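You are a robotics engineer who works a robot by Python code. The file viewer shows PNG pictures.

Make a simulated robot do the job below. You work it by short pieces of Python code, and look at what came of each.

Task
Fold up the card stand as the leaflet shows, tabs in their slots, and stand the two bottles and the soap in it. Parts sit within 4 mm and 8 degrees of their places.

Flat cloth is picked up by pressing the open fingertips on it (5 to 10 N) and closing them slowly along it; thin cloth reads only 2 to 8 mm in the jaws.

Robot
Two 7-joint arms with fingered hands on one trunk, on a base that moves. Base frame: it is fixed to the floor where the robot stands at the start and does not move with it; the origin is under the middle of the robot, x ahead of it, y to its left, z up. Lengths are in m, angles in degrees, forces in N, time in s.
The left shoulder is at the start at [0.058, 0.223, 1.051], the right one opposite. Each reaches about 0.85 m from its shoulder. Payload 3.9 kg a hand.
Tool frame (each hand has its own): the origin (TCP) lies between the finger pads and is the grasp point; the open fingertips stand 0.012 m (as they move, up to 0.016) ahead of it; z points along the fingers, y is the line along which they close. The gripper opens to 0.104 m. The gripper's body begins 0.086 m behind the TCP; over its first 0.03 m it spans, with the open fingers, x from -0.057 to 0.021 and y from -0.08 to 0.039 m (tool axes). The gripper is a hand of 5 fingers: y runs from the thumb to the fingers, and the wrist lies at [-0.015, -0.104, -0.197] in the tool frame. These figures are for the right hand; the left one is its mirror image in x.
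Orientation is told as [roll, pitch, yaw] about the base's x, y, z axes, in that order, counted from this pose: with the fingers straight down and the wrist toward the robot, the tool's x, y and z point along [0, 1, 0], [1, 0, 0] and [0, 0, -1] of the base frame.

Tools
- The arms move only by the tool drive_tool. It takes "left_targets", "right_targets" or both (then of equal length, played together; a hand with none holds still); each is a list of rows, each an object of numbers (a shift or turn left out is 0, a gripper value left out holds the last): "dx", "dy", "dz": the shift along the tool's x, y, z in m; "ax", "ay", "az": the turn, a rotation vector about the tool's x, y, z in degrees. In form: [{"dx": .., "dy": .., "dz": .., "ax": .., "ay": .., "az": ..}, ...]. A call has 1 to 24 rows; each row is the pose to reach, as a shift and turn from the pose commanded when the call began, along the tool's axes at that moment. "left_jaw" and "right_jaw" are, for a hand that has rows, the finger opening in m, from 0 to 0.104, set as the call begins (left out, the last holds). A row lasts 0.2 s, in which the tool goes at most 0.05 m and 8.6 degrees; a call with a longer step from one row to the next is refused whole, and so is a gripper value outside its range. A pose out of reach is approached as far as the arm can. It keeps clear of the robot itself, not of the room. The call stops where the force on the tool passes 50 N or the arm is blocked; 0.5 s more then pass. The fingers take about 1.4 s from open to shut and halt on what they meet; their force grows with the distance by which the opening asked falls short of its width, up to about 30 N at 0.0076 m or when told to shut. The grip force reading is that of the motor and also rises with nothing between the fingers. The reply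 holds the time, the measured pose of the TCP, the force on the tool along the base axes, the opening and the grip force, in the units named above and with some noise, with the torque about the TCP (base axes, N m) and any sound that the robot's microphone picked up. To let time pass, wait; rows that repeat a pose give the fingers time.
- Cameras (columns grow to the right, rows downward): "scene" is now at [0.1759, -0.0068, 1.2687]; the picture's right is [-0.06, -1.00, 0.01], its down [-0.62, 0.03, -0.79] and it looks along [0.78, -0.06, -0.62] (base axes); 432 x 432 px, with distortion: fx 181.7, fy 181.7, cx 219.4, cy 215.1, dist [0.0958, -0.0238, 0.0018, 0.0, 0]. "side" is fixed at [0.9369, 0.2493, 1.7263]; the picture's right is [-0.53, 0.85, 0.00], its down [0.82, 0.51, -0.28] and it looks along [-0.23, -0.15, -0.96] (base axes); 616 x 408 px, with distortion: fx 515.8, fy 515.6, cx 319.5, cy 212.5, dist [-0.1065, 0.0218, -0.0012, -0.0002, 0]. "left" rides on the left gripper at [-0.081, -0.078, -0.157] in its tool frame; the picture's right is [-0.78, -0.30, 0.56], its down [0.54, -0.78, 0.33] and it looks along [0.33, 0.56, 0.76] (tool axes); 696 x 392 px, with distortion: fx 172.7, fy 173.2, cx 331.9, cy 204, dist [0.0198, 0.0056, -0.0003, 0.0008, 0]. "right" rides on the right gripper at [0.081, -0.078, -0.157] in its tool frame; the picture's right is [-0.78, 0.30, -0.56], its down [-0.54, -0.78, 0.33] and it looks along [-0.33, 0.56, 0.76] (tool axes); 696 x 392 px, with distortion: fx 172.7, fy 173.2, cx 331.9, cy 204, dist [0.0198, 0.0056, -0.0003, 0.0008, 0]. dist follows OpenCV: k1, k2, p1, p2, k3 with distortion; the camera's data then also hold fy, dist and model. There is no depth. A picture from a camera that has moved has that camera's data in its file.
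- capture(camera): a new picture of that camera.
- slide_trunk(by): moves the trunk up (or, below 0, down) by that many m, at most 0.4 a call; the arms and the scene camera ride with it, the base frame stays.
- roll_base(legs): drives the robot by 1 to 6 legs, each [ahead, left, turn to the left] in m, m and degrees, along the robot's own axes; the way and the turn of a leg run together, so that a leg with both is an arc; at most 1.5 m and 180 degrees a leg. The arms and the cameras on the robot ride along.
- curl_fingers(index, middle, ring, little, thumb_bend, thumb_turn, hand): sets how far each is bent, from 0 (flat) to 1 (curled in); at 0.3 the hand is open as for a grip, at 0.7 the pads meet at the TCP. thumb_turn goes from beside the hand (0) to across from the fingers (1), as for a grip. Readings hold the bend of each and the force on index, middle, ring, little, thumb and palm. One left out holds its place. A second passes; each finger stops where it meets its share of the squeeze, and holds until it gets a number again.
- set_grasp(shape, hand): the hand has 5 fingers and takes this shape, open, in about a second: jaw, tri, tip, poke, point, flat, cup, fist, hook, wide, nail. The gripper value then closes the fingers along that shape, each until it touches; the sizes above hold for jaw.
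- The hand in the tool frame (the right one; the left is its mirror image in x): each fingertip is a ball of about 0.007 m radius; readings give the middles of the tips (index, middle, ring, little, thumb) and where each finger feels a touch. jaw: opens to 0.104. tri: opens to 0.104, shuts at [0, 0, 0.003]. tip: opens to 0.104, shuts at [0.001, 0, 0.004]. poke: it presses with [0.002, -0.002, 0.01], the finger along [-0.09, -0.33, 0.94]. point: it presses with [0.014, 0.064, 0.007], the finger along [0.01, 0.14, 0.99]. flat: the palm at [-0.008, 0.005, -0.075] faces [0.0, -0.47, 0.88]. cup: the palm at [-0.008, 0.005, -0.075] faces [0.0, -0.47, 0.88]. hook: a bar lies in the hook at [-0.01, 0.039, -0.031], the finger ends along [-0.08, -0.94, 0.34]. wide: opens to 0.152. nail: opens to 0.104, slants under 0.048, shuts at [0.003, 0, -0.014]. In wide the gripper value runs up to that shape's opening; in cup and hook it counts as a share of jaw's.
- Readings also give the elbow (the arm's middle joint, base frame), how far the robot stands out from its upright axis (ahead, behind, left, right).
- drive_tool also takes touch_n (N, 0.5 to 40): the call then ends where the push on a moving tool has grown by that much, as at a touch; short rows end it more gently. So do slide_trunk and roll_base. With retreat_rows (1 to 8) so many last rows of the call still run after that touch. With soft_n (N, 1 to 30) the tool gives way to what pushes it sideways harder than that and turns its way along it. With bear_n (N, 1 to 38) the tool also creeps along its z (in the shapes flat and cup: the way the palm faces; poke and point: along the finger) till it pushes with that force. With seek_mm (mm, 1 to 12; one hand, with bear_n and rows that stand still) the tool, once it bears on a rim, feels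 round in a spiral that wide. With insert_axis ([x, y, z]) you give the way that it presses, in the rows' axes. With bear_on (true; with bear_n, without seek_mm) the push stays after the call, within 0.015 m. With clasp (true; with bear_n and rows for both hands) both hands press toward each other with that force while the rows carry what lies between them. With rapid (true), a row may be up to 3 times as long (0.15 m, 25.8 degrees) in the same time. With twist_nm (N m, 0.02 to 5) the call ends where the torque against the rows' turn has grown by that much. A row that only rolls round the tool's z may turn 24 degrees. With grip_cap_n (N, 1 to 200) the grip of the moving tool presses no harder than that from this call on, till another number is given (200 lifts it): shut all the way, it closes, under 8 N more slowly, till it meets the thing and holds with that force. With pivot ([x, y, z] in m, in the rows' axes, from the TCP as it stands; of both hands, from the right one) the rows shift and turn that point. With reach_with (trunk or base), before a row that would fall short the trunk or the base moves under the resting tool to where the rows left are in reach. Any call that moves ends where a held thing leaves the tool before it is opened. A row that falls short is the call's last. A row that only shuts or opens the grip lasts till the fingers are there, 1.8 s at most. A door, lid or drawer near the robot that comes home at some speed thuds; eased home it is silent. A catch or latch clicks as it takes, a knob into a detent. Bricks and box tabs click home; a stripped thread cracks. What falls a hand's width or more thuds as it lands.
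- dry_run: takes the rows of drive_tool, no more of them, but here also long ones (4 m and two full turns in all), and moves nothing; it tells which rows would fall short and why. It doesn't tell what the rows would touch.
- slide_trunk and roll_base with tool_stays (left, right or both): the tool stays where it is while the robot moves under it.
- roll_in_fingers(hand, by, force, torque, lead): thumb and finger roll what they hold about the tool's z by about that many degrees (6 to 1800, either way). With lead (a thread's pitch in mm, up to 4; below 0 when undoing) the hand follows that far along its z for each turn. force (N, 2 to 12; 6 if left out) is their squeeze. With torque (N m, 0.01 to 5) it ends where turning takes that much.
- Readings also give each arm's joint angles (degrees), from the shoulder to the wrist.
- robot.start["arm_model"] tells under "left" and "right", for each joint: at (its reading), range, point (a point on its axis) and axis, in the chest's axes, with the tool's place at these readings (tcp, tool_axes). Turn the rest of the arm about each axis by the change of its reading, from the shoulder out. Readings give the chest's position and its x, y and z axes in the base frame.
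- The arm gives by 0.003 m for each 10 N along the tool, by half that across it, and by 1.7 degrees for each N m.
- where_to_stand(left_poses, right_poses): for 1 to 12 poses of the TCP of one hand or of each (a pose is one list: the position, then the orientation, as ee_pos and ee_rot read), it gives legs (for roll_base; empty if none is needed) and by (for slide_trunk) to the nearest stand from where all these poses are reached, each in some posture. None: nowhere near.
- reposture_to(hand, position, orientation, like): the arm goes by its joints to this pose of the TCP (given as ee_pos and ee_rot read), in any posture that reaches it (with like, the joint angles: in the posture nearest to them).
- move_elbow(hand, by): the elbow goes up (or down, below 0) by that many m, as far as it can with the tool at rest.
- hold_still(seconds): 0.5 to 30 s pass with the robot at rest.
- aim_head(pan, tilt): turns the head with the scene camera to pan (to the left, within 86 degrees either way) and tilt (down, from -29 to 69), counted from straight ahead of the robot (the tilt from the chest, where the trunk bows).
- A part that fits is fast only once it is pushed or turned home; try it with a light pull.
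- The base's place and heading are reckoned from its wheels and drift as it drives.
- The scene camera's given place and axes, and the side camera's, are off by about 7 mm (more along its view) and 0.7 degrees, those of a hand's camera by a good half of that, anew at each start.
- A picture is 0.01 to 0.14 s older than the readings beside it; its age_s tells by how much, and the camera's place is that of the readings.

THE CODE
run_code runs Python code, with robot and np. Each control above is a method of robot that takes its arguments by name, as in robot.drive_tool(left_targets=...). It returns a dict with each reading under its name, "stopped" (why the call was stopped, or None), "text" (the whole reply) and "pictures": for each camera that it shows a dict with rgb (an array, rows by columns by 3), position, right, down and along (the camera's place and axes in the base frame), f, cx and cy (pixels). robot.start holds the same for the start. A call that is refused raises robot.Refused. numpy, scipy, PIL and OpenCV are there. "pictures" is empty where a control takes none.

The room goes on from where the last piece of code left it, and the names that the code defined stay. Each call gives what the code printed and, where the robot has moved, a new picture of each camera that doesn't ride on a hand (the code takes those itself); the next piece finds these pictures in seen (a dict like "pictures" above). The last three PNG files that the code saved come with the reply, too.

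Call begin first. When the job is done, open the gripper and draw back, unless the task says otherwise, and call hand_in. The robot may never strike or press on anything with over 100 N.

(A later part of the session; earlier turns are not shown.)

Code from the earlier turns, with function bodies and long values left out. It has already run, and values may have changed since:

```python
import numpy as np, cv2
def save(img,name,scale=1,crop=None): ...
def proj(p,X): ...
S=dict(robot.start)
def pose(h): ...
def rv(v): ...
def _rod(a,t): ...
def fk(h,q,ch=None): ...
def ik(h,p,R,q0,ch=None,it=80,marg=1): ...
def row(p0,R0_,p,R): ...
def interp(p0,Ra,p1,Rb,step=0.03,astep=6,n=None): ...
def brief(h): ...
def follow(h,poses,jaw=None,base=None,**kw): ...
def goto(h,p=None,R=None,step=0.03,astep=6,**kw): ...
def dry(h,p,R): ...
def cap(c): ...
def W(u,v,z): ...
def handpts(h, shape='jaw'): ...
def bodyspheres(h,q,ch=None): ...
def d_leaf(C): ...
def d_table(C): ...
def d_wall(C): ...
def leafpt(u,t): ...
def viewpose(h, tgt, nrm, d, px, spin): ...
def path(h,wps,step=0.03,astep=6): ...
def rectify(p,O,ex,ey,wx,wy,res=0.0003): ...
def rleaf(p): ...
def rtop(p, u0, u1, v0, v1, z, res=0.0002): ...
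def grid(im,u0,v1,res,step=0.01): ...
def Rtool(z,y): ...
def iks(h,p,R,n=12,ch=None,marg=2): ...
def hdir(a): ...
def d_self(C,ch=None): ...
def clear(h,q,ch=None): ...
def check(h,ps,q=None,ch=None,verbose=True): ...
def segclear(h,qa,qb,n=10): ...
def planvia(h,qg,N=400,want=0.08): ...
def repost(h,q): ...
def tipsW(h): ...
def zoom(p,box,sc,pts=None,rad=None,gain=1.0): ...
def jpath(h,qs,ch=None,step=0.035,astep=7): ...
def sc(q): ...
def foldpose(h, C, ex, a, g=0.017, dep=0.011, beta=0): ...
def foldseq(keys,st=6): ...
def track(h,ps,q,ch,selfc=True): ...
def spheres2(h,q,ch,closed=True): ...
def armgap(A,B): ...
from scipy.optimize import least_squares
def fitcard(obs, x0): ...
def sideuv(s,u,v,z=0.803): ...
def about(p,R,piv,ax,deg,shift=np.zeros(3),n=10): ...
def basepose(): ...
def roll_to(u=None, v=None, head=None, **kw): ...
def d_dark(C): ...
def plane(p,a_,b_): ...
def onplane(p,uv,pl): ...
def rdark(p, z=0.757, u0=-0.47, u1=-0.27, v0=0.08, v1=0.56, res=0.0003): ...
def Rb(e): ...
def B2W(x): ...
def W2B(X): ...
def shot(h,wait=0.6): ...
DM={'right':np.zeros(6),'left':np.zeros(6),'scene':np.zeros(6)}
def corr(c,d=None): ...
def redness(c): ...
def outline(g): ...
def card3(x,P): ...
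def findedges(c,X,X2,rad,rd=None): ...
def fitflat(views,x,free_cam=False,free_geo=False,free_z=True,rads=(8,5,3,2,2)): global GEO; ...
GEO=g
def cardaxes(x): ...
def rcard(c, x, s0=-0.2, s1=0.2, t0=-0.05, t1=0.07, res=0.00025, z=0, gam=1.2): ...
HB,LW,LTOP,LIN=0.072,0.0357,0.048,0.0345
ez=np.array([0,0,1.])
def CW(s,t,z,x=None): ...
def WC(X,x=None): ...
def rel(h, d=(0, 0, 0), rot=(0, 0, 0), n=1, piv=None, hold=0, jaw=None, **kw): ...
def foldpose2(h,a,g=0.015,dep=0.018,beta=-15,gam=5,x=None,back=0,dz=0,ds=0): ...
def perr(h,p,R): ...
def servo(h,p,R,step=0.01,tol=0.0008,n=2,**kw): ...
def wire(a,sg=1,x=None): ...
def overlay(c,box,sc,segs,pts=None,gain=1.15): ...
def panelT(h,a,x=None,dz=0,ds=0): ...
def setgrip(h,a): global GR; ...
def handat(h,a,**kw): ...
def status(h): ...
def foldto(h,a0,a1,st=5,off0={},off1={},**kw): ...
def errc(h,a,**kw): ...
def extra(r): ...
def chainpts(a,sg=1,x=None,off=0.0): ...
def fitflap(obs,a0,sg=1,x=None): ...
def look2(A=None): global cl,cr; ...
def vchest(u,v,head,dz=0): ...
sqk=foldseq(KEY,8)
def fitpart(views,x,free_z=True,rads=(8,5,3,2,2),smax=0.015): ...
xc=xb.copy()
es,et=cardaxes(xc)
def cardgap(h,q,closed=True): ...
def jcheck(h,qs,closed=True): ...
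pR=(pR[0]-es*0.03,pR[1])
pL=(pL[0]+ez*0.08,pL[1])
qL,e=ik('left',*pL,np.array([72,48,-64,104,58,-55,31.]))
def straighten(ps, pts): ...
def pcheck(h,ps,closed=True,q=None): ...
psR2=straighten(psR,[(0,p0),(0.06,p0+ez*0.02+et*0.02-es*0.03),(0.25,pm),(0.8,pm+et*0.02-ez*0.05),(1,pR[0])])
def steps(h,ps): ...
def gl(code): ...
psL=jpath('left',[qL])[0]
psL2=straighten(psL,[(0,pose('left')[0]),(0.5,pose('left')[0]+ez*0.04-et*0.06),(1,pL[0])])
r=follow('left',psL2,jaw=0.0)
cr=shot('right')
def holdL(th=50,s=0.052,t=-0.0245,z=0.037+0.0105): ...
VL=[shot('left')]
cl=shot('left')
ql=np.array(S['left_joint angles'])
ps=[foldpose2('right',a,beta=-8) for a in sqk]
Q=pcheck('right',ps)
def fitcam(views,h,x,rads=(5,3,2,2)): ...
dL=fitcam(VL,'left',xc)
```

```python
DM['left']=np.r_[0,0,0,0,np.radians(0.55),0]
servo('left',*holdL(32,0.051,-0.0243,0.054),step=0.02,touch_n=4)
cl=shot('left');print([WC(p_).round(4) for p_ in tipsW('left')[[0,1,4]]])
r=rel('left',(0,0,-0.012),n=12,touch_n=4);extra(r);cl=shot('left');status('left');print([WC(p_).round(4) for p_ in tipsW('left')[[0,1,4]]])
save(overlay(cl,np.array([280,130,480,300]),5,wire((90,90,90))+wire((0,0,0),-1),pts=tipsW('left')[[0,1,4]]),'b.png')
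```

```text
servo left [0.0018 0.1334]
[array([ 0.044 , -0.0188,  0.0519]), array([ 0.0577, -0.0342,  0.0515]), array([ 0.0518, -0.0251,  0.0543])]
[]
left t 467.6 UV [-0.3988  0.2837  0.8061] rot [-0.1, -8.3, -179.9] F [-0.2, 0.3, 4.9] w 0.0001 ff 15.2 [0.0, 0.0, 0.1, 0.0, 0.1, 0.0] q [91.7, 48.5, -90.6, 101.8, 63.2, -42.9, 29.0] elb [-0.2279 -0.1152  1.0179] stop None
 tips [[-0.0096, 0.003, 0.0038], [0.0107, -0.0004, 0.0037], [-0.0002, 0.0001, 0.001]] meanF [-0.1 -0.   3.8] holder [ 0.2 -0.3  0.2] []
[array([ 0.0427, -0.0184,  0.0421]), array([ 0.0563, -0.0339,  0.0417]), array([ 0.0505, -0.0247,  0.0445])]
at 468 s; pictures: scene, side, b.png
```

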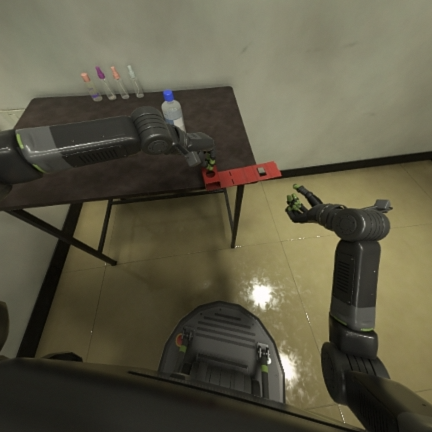

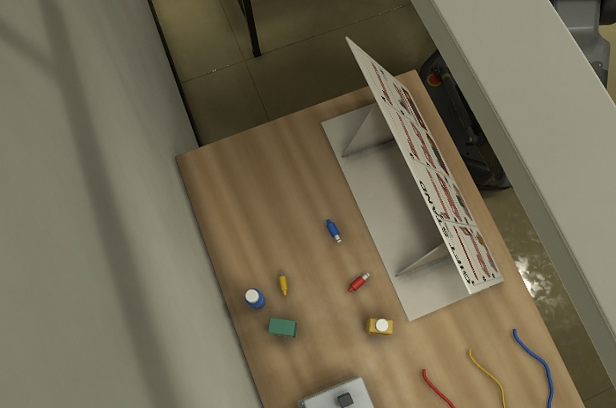

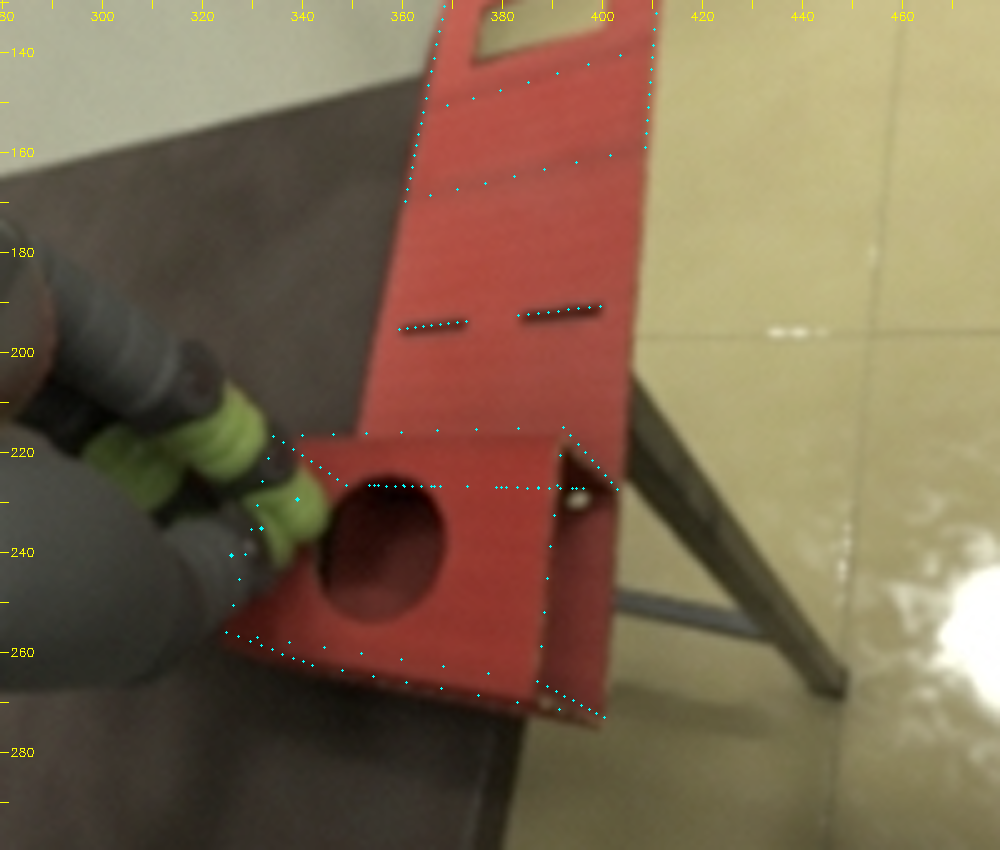

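```python
r=rel('left',(0,0,-0.0013),n=2,hold=3);status('left')
BE=-8
servo('right',*foldpose2('right',(0,0,0),beta=BE,back=0.04),step=0.02,touch_n=4)
cr=shot('right');cl=cap('left');cl['hand']='left';status('right');print([WC(p_).round(4) for p_ in tipsW('right')[[0,1,4]]])
save(overlay(cr,np.array([260,170,420,310]),6,wire((0,0,0),-1),pts=tipsW('right')[[0,1,4]]),'a.png')
save(overlay(cl,np.array([320,70,480,230]),6,wire((0,0,0),-1),pts=tipsW('right')[[0,1,4]]),'b.png')
```

```text
left t 468.7 UV [-0.3989  0.2837  0.806 ] rot [-0.1, -8.4, -179.9] F [0.6, 0.7, 5.3] w 0.0001 ff 14.2 [0.1, 0.0, 0.0, 0.1, 0.0, 0.1] q [91.6, 48.5, -90.5, 101.8, 63.2, -42.8, 28.9] elb [-0.2259 -0.1151  1.0171] stop None
 tips [[-0.0096, 0.003, 0.0038], [0.0107, -0.0004, 0.0037], [-0.0002, 0.0001, 0.001]] meanF [0.8 0.6 5.8] holder [-0.1 -0.1 -0.1] []
servo right [0.0008 0.3124]
right t 474.5 UV [-0.3283  0.5108  0.7601] rot [-2.5, 85.1, 63.9] F [0.0, 0.5, -0.5] w 0.0304 ff 0.1 [0.1, 0.0, 0.1, 0.1, 0.0, 0.0] q [24.6, 0.7, -7.1, 107.3, 20.8, -77.1, 159.8] elb [0.1227 0.4814 0.7388] stop None
 tips [[0.0096, 0.0219, 0.0039], [-0.0095, 0.0217, 0.0045], [0.0002, -0.0236, 0.0029]] meanF [-0.   0.   0.1] holder [-0.1  0.2  5.4] []
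[array([-0.1804,  0.0571, -0.0228]), array([-0.1614,  0.0593, -0.0225]), array([-0.1708,  0.0556,  0.0227])]
at 475 s; pictures: scene, side, a.png, b.png
```

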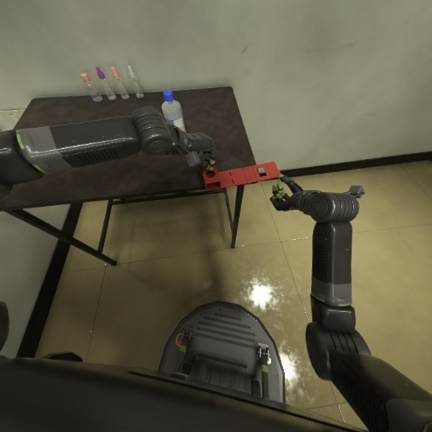

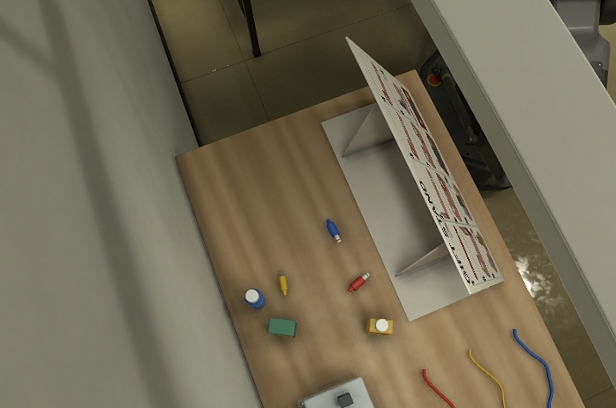

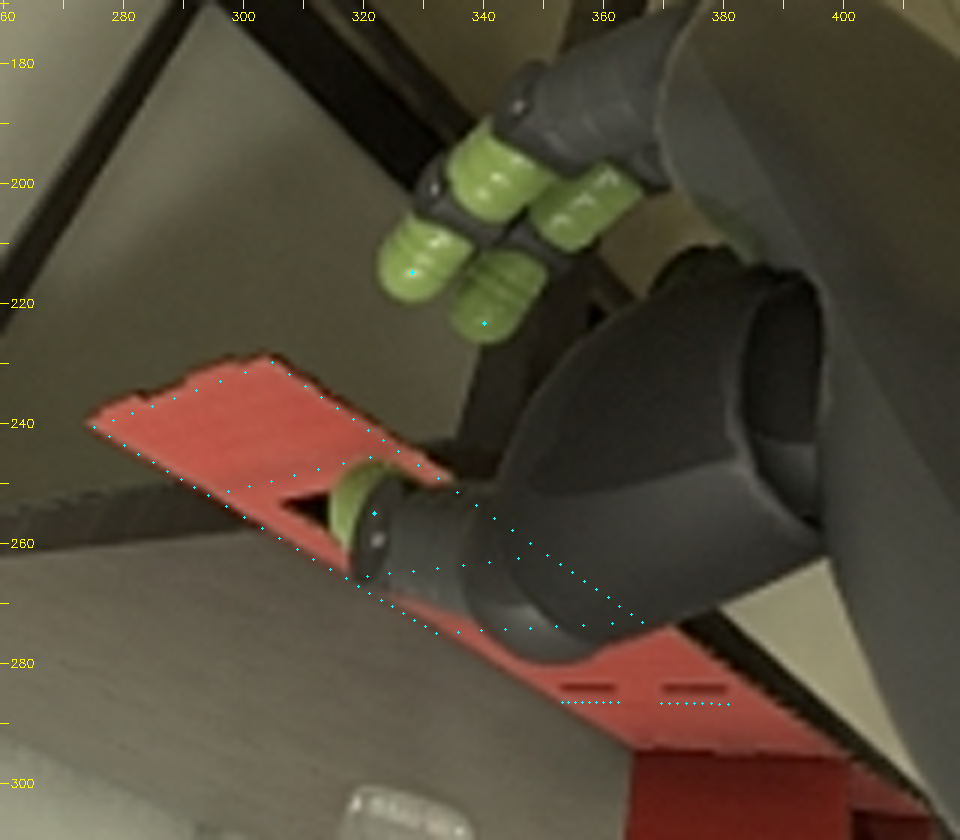

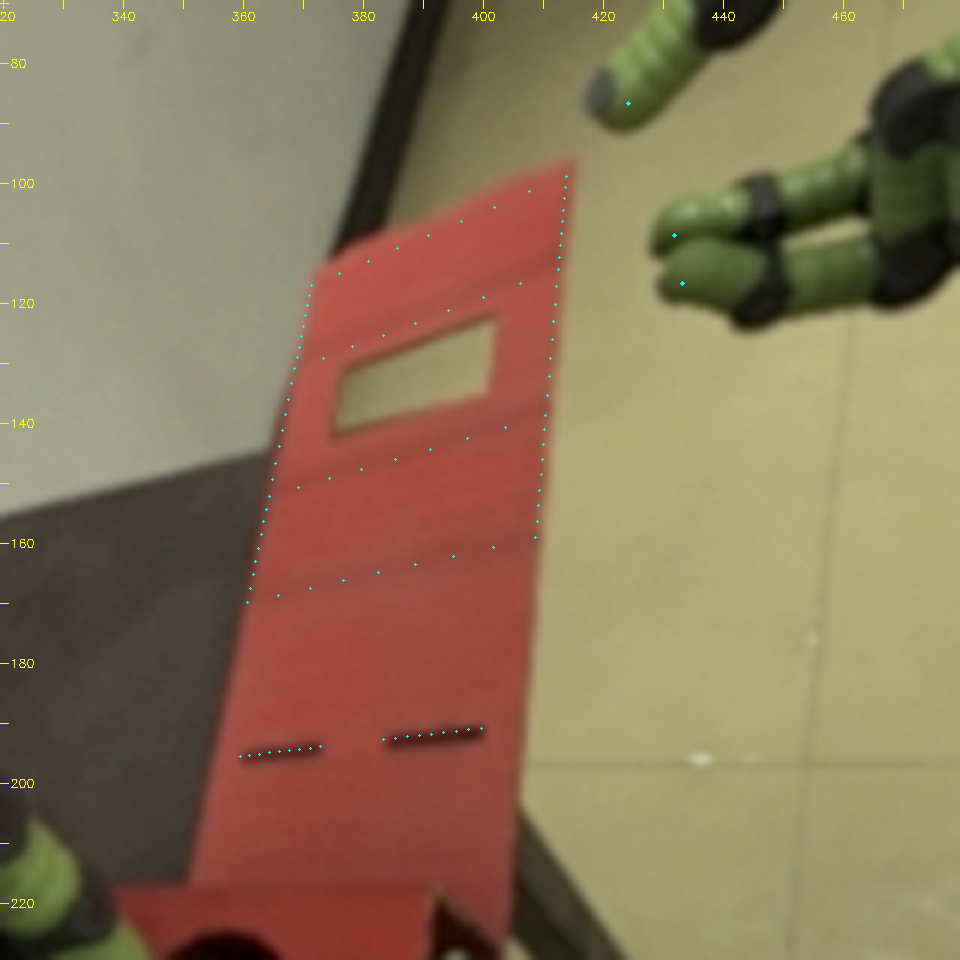

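```python
servo('right',*foldpose2('right',(0,0,0),beta=BE,g=0.0155),step=0.008,touch_n=3)
r=rel('right',(0,0,0),n=1,hold=2,jaw=0.0,grip_cap_n=16);extra(r)
cr=shot('right');cl=cap('left');cl['hand']='left';status('right');print([WC(p_).round(4) for p_ in tipsW('right')[[0,1,4]]]);print(errc.__name__,perr('right',*foldpose2('right',(0,0,0),beta=BE,g=0.0155)))
save(overlay(cr,np.array([260,170,420,310]),6,wire((0,0,0),-1),pts=tipsW('right')[[0,1,4]]),'a.png')
save(overlay(cl,np.array([320,70,480,230]),6,wire((0,0,0),-1),pts=tipsW('right')[[0,1,4]]),'b.png')
```

```text
servo right [0.0032 0.5251]
[]
right t 481.7 UV [-0.3653  0.5069  0.7603] rot [0.0, 85.3, 66.5] F [-0.4, -0.8, -0.4] w 0.0 ff 15.7 [8.7, 6.1, 0.1, 0.0, 15.0, 0.0] q [30.0, -1.0, -8.5, 99.3, 19.5, -74.0, 159.8] elb [0.0894 0.482  0.7499] stop None
 tips [[0.0096, 0.005, 0.0049], [-0.0092, 0.0063, 0.0028], [-0.0001, -0.0062, 0.0033]] meanF [0.4 0.3 0.2] holder [-0.1  0.1  5.7] []
[array([-0.1786,  0.0175, -0.0058]), array([-0.1603,  0.0224, -0.0069]), array([-0.1691,  0.0196,  0.0055])]
errc (np.float64(0.0030512587315304086), np.float64(0.4446197078383416))
at 482 s; pictures: scene, side, a.png, b.png
```

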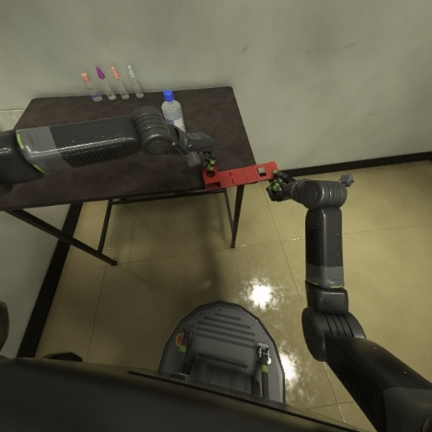

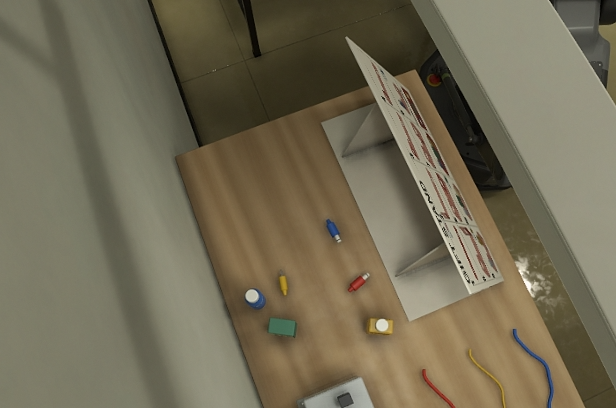

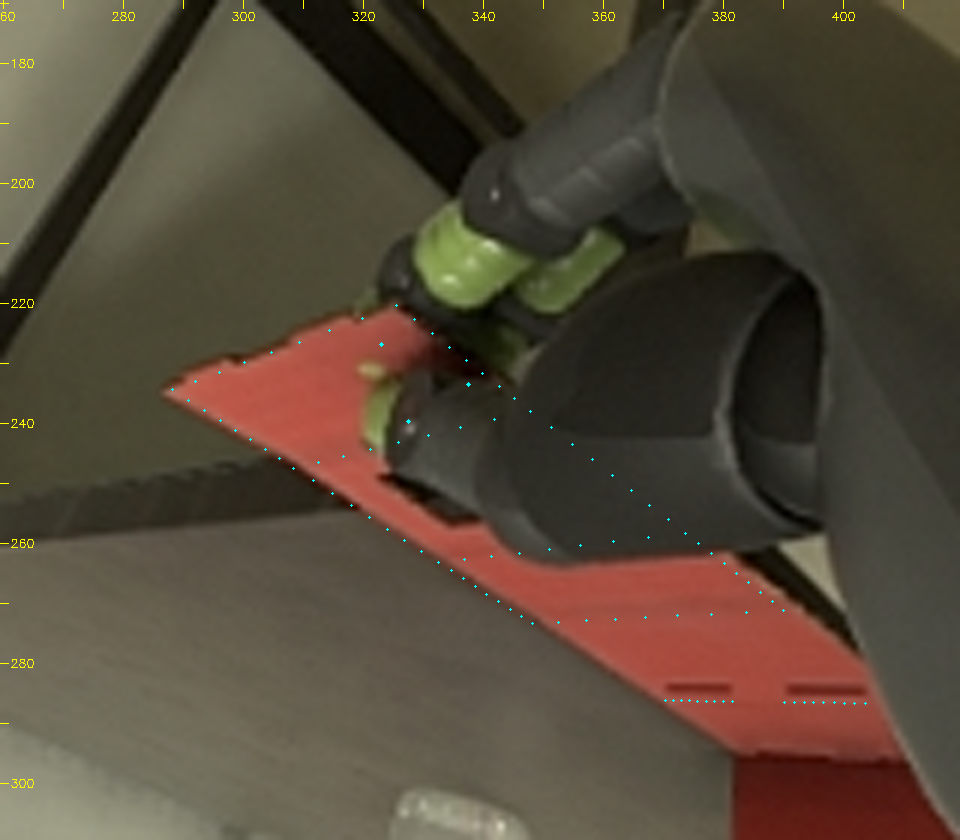

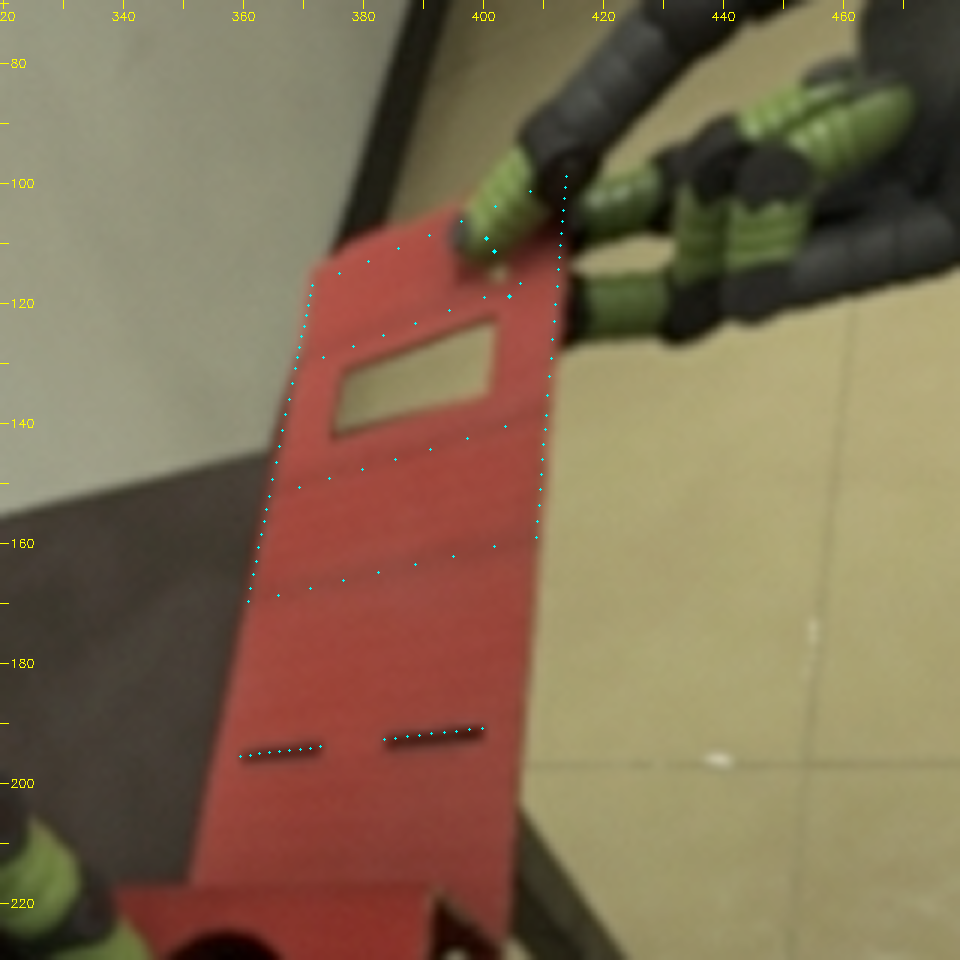

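```python
r=rel('right',(0,0,0),n=1,hold=2,jaw=0.012)
r=rel('right',-et*0.0045-es*0.001,n=2,hold=3,touch_n=3)
r=rel('right',(0,0,0),n=1,hold=2,jaw=0.0,grip_cap_n=16);extra(r)
cr=shot('right');status('right');print([WC(p_).round(4) for p_ in tipsW('right')[[0,1,4]]])
setgrip('right',(0,0,0))
Q=pcheck('right',[handat('right',a) for a in sqk])
print([round(float(WC(handat('right',a)[0])[2]),4) for a in[(90,90,90)]])
save(overlay(cr,np.array([260,170,420,310]),6,wire((0,0,0),-1),pts=tipsW('right')[[0,1,4]]),'a.png')
```

```text
[]
right t 486.8 UV [-0.3701  0.5079  0.7608] rot [0.0, 85.4, 66.6] F [-0.7, 0.6, 0.5] w 0.0003 ff 15.9 [7.8, 5.8, 0.1, 0.0, 13.6, 0.1] q [30.8, -1.2, -8.4, 98.0, 19.6, -73.6, 159.6] elb [0.0879 0.4833 0.7548] stop None
 tips [[0.009, 0.004, 0.0046], [-0.0089, 0.005, 0.0033], [-0.0007, -0.007, 0.0016]] meanF [-0.5  0.  -0.2] holder [ 0.1 -0.   5.3] []
[array([-0.1793,  0.0131, -0.0042]), array([-0.1618,  0.0171, -0.0051]), array([-0.17  ,  0.0166,  0.007 ])]
grip [ 0.0153 -0.0186  0.0011]
right 38 err 0.0001 marg 12.6 clear [ 0.678  0.633  0.95  -0.012  0.082] card -0.007 arm 0.028 q [  72.   29. -102.   85. -117.  -33.   87.]
[0.0194]
at 487 s; pictures: scene, side, a.png
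```

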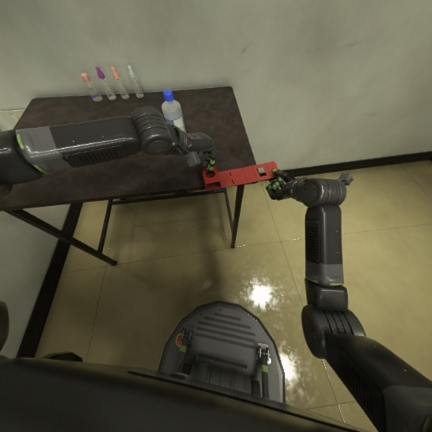

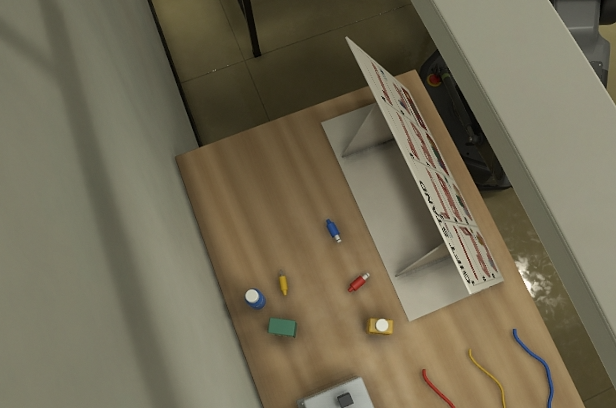

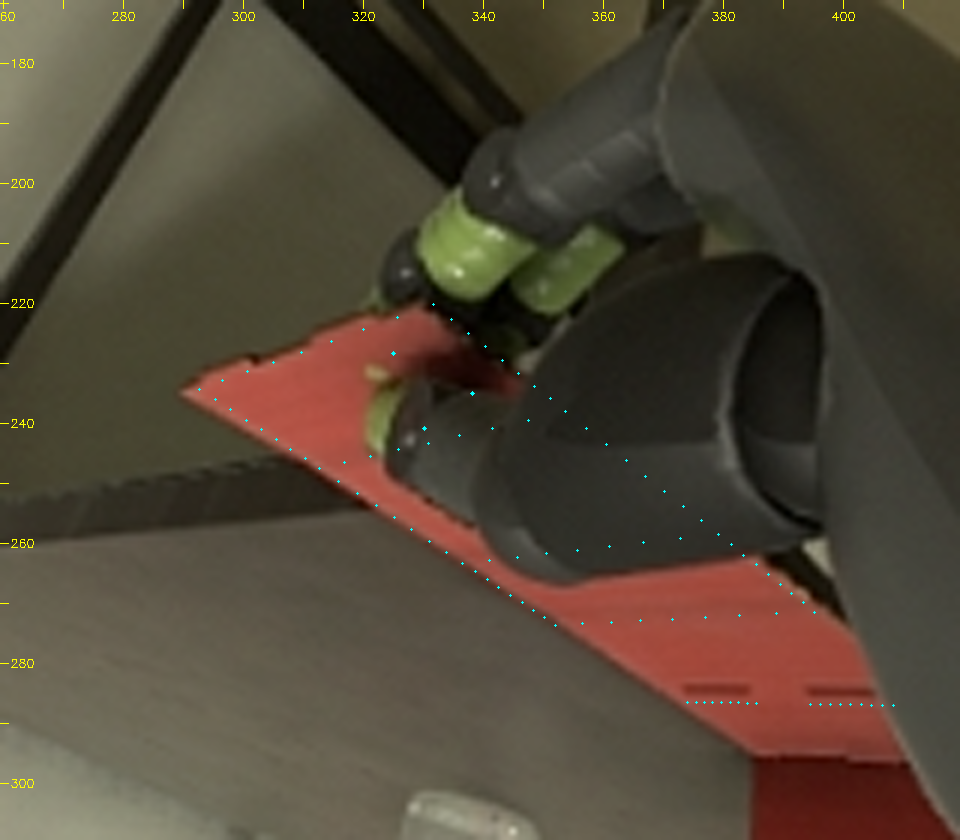

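```python
def lookR(A,boxl=(310,90,470,250),boxr=(260,170,420,310),gl_=1.15):
    global cr,cl
    cr=shot('right');cl=cap('left');cl['hand']='left';status('right');print(errc('right',A),'holder tips',[WC(p_).round(4) for p_ in tipsW('left')[[0,1]]])
    save(overlay(cr,np.array(boxr),int(960/(boxr[2]-boxr[0])),wire(A,-1),gain=1.3),'a.png')
    save(overlay(cl,np.array(boxl),int(960/(boxl[2]-boxl[0])),wire(A,-1),gain=gl_),'b.png')
B1=(45,18,12)
r=foldto('right',(0,0,0),B1,4,touch_n=4);lookR(B1,(300,60,500,260))
```

```text
[]
right t 492.0 UV [-0.368   0.4587  0.8412] rot [80.0, 14.1, 143.0] F [-0.3, 0.8, -1.9] w 0.0003 ff 16.1 [7.4, 6.6, 0.1, 0.0, 13.6, 0.0] q [36.5, 2.3, -44.7, 101.2, -42.4, -79.4, 152.6] elb [0.067  0.502  0.7638] stop None
 tips [[0.009, 0.004, 0.0046], [-0.0089, 0.005, 0.0033], [-0.0011, -0.0067, 0.0015]] meanF [-0.6 -0.2 -1.6] holder [ 1.7 -0.2  8.3] []
(array([ 0.0001, -0.0011, -0.0016]), np.float64(0.56)) holder tips [array([ 0.0441, -0.0188,  0.045 ]), array([ 0.0566, -0.0343,  0.0445])]
at 492 s; pictures: scene, side, a.png, b.png
```

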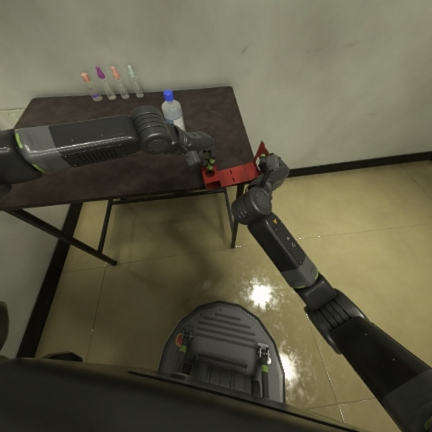

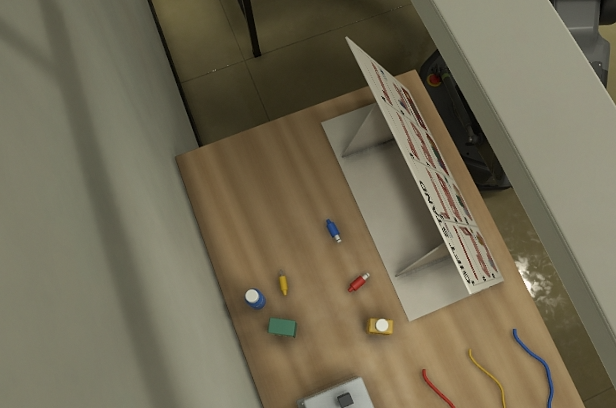

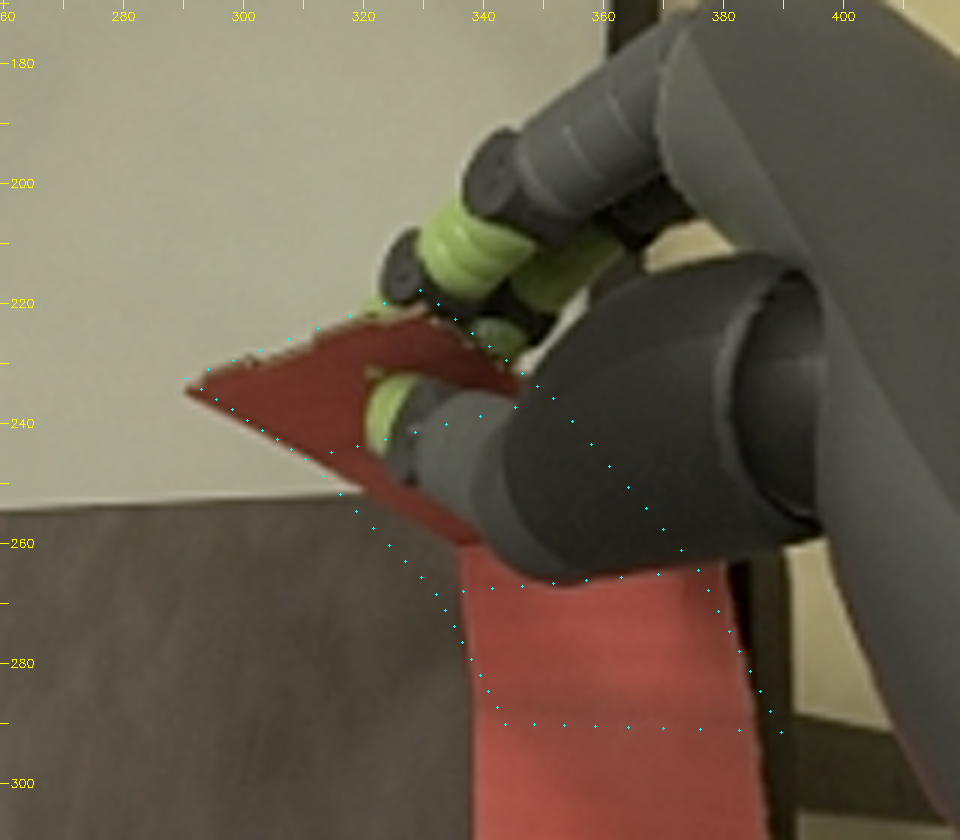

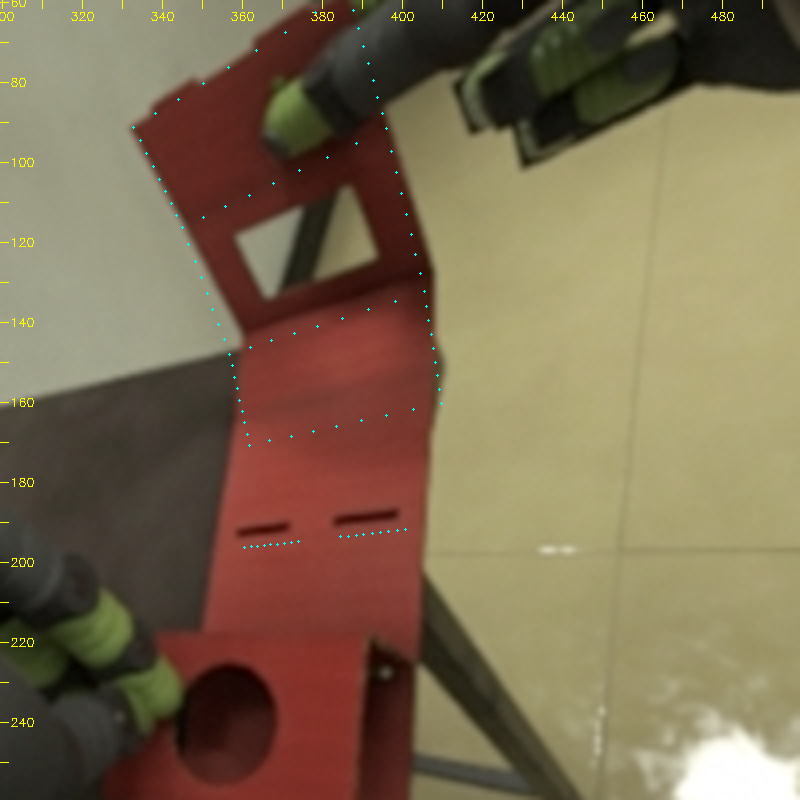

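```python
def chain4(y,sg=-1):
    # y: base pitch about the far outer crease, three crease angles, ds, dt
    ph=np.radians(np.cumsum(y[:4]));p=np.array([-HB,-0.001]);P={}
    for k,L_ in enumerate((2*HB,LW,LTOP,LIN)):
        p=p+L_*np.array([np.cos(ph[k]),np.sin(ph[k])])
        for t_ in(1,-1):P[(k,t_)]=CW(sg*p[0]+y[4],t_*0.036+y[5],p[1])
    return P
def fit4(obs,y0):
    res=lambda y:np.concatenate([proj(corr(c_),chain4(y)[k])[0]-uv for c_,k,uv in obs]+[y[4:]/0.002])
    o=least_squares(res,y0,x_scale=[1,1,1,1,.001,.001]);print(o.x.round(4),o.fun.round(1));return o.x
y=fit4([(cl,(1,-1),(361,143)),(cl,(1,1),(408,128)),(cl,(0,-1),(358.5,165)),(cl,(0,1),(409.5,151)),(cl,(3,-1),(332.5,92)),(cr,(3,-1),(290,234.5)),(cr,(1,-1),(336,260.5))],np.array([4,30,30,5,0,0.]))
print(S['right_torque'] if 'right_torque' in S else [k for k in S if 'torq' in k])
```

```text
[ 5.8201  5.1811 67.9535 -0.0048 -0.0022  0.002 ] [-0.5  0.8  0.7 -0.3  0.2 -0.7 -1.1  0.9  0.6 -0.3 -0.1  0.3 -0.3  0.1 -1.1  1. ]
['left_wrist_torque', 'right_wrist_torque']
at 492 s; pictures: none, as the robot has not moved
```

```python
r=rel('left',(0,0,-0.004),n=6,hold=3,touch_n=7);extra(r);status('left')
lookR(B1,(300,60,500,260))
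```

```text
[]
left t 496.4 UV [-0.4002  0.284   0.8075] rot [0.0, -8.8, -180.0] F [0.3, 0.5, 13.6] w 0.0001 ff 14.9 [22.7, 0.0, 0.0, 0.1, 0.1, 0.1] q [91.6, 48.5, -90.3, 101.7, 63.2, -42.6, 28.8] elb [-0.2283 -0.1143  1.0171] stop None
 tips [[-0.0102, 0.0019, 0.0032], [0.0096, -0.0005, 0.0034], [0.0007, 0.0015, 0.0014]] meanF [ 0.1  0.6 13.9] holder [-0.1 -0.4 -2.3] []
right t 497.1 UV [-0.3679  0.4587  0.8411] rot [80.0, 14.1, 143.0] F [0.8, -0.1, -1.5] w 0.0002 ff 16.1 [7.6, 6.3, 0.1, 0.1, 13.5, 0.0] q [36.5, 2.3, -44.7, 101.1, -42.4, -79.4, 152.6] elb [0.0653 0.5008 0.7638] stop None
 tips [[0.009, 0.004, 0.0046], [-0.0104, 0.0059, 0.0027], [0.0002, -0.0074, 0.0026]] meanF [ 0.3 -0.1 -2.4] holder [ 0.  -0.  14.2] []
(array([ 0.0001, -0.001 , -0.0017]), np.float64(0.56)) holder tips [array([ 0.0431, -0.0188,  0.044 ]), array([ 0.0556, -0.0344,  0.0434])]
at 497 s; pictures: scene, side, a.png, b.png
```

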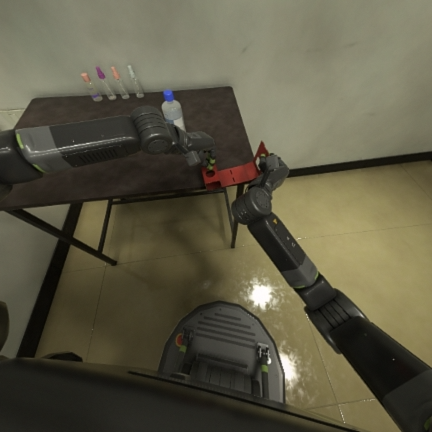

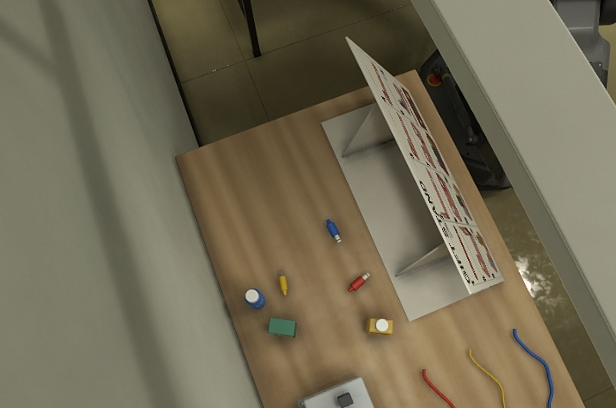

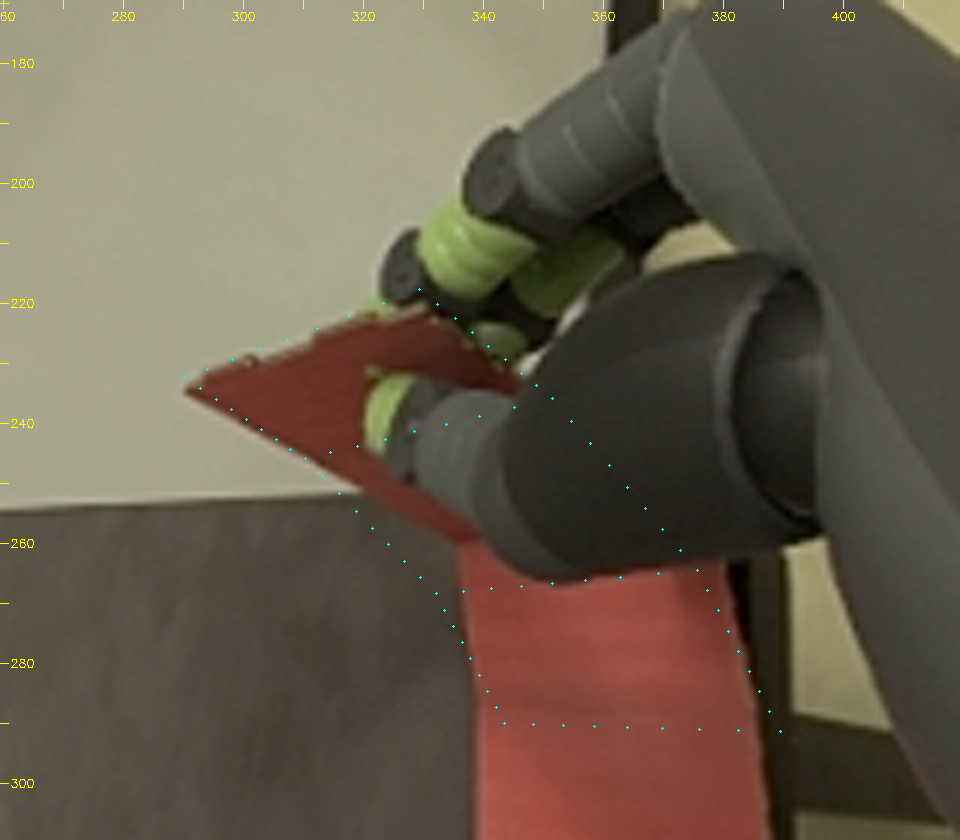

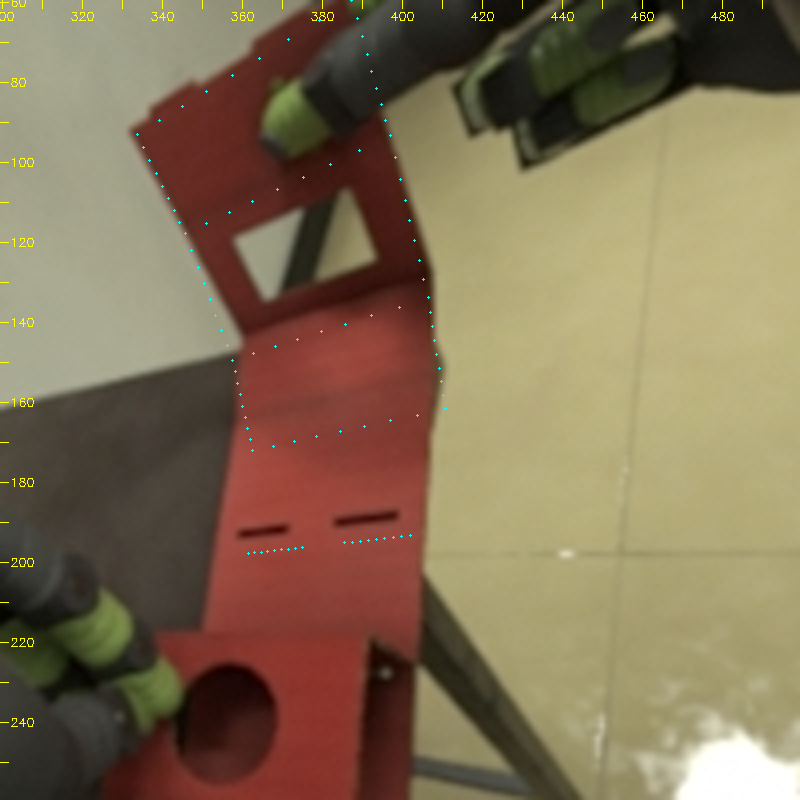

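```python
B0=(11,64,0);B2=(45,52,0)
print(errc('right',B0))
for a in foldseq([B0,B2,(86,48,0)],12):print(a.round(),WC(handat('right',a)[0]).round(4))
r=foldto('right',B0,B2,3,touch_n=4);lookR(B2,(300,60,500,260))
```

```text
(array([ 0.0005, -0.001 ,  0.0132]), np.float64(0.56))
[11. 64.  0.] [-0.1223  0.0186  0.0673]
[22. 60.  0.] [-0.1124  0.0186  0.0755]
[34. 56.  0.] [-0.101   0.0186  0.0821]
[45. 52.  0.] [-0.0884  0.0186  0.087 ]
[55. 51.  0.] [-0.0735  0.0186  0.0888]
[66. 50.  0.] [-0.0585  0.0186  0.0882]
[76. 49.  0.] [-0.0438  0.0186  0.085 ]
[86. 48.  0.] [-0.0297  0.0186  0.0794]
[]
right t 503.1 UV [-0.3649  0.4265  0.8483] rot [82.4, -7.7, 143.7] F [-0.4, 1.1, -2.8] w 0.0002 ff 15.6 [6.9, 7.1, 0.0, 0.0, 13.5, 0.0] q [38.5, 2.9, -55.5, 95.2, -58.7, -79.9, 150.4] elb [0.0605 0.5021 0.7672] stop None
 tips [[0.009, 0.004, 0.0046], [-0.0104, 0.0059, 0.0027], [-0.0014, -0.0072, 0.0021]] meanF [-0.7  0.2 -2. ] holder [ 1.1 -0.1 14.1] []
(array([-0.0011, -0.0001,  0.0007]), np.float64(0.29)) holder tips [array([ 0.0429, -0.019 ,  0.0436]), array([ 0.0554, -0.0346,  0.043 ])]
at 504 s; pictures: scene, side, a.png, b.png
```

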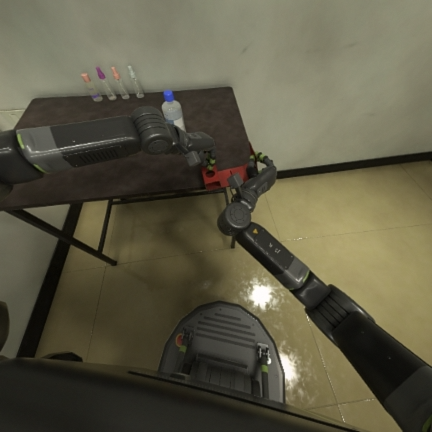

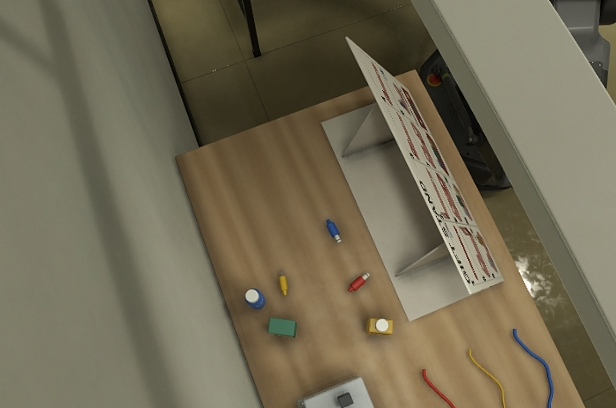

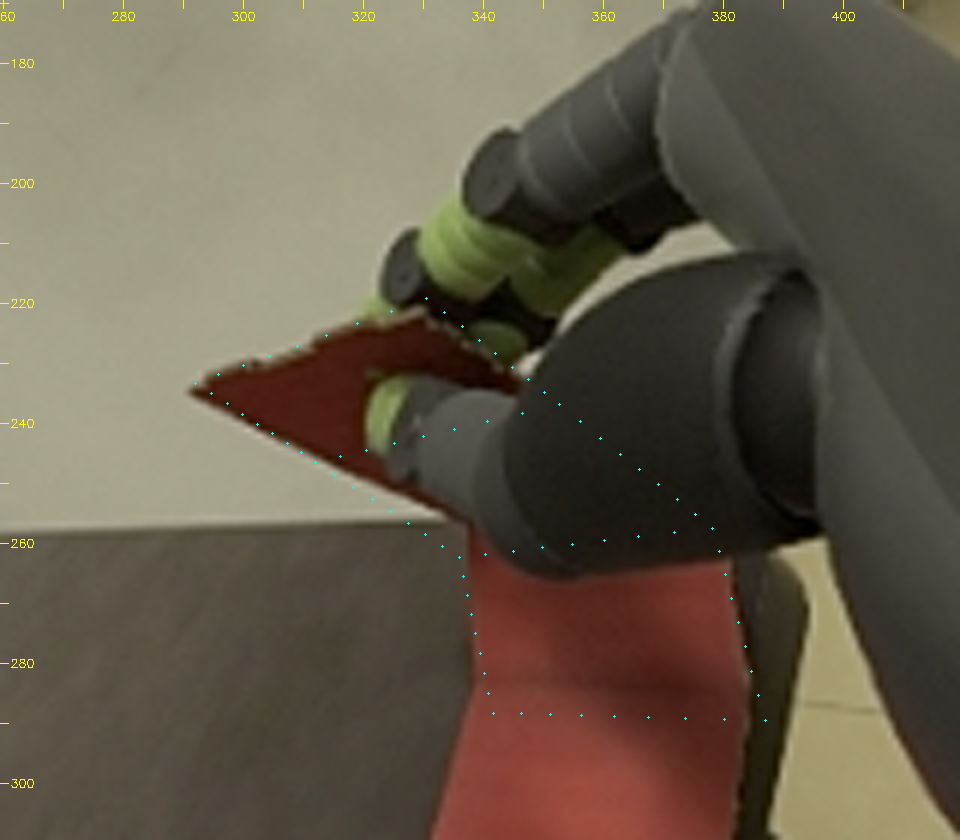

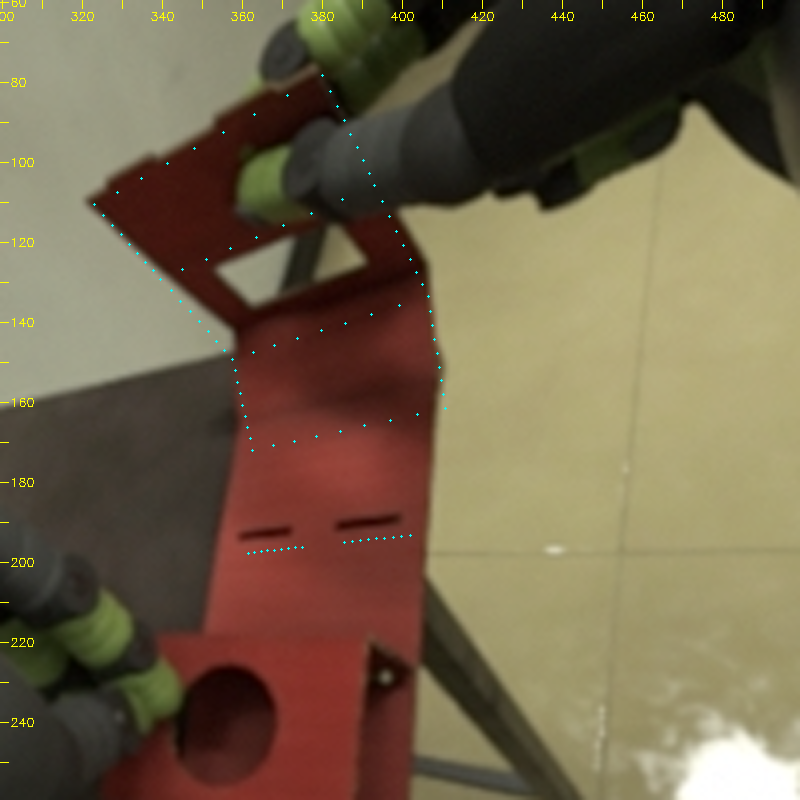

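```python
y=fit4([(cl,(1,-1),(358,142.5)),(cl,(1,1),(406.5,126)),(cl,(0,-1),(358.5,166)),(cl,(0,1),(410,152)),(cl,(3,-1),(320.7,110)),(cl,(3,1),(379,76)),(cr,(3,-1),(290.7,234.7)),(cr,(1,-1),(337.5,256.7)),(cr,(0,-1),(338.5,283)),(cr,(0,1),(384.5,284.5))],np.array([4,30,50,5,0,0.]))
print(y[:4].sum(),S['right_wrist_torque'],S['left_wrist_torque'])
def overlay4(c,box,sc,y,gain=1.2):
    P=chain4(y);segs=[(P[(k,1)],P[(k,-1)]) for k in range(4)]+[(P[(k,t_)],P[(k+1,t_)]) for k in range(3) for t_ in(1,-1)]
    return overlay(c,np.array(box),sc,segs,gain=gain)
cs=cap('scene');save(zoom(cs,(180,130,300,230),8),'c.png')
save(overlay4(cr,(260,200,420,360),6,y),'a.png');save(overlay4(cl,(300,60,460,260),5,y),'b.png')
```

```text
[ 4.7017 26.7911 72.9934  0.0044 -0.0022  0.0018] [-0.2  0.7  0.7  0.2  1.8  0.5 -0.1  2.4  1.1  0.   1.1  0.5 -1.2 -0.9 -1.4 -0.6 -0.9 -0.2 -1.5 -1.8 -1.1  0.9]
104.49067055585786 [-0.01, -0.01, 0.01] [0.1, 0.07, -0.03]
at 506 s; pictures: c.png, a.png, b.png
```

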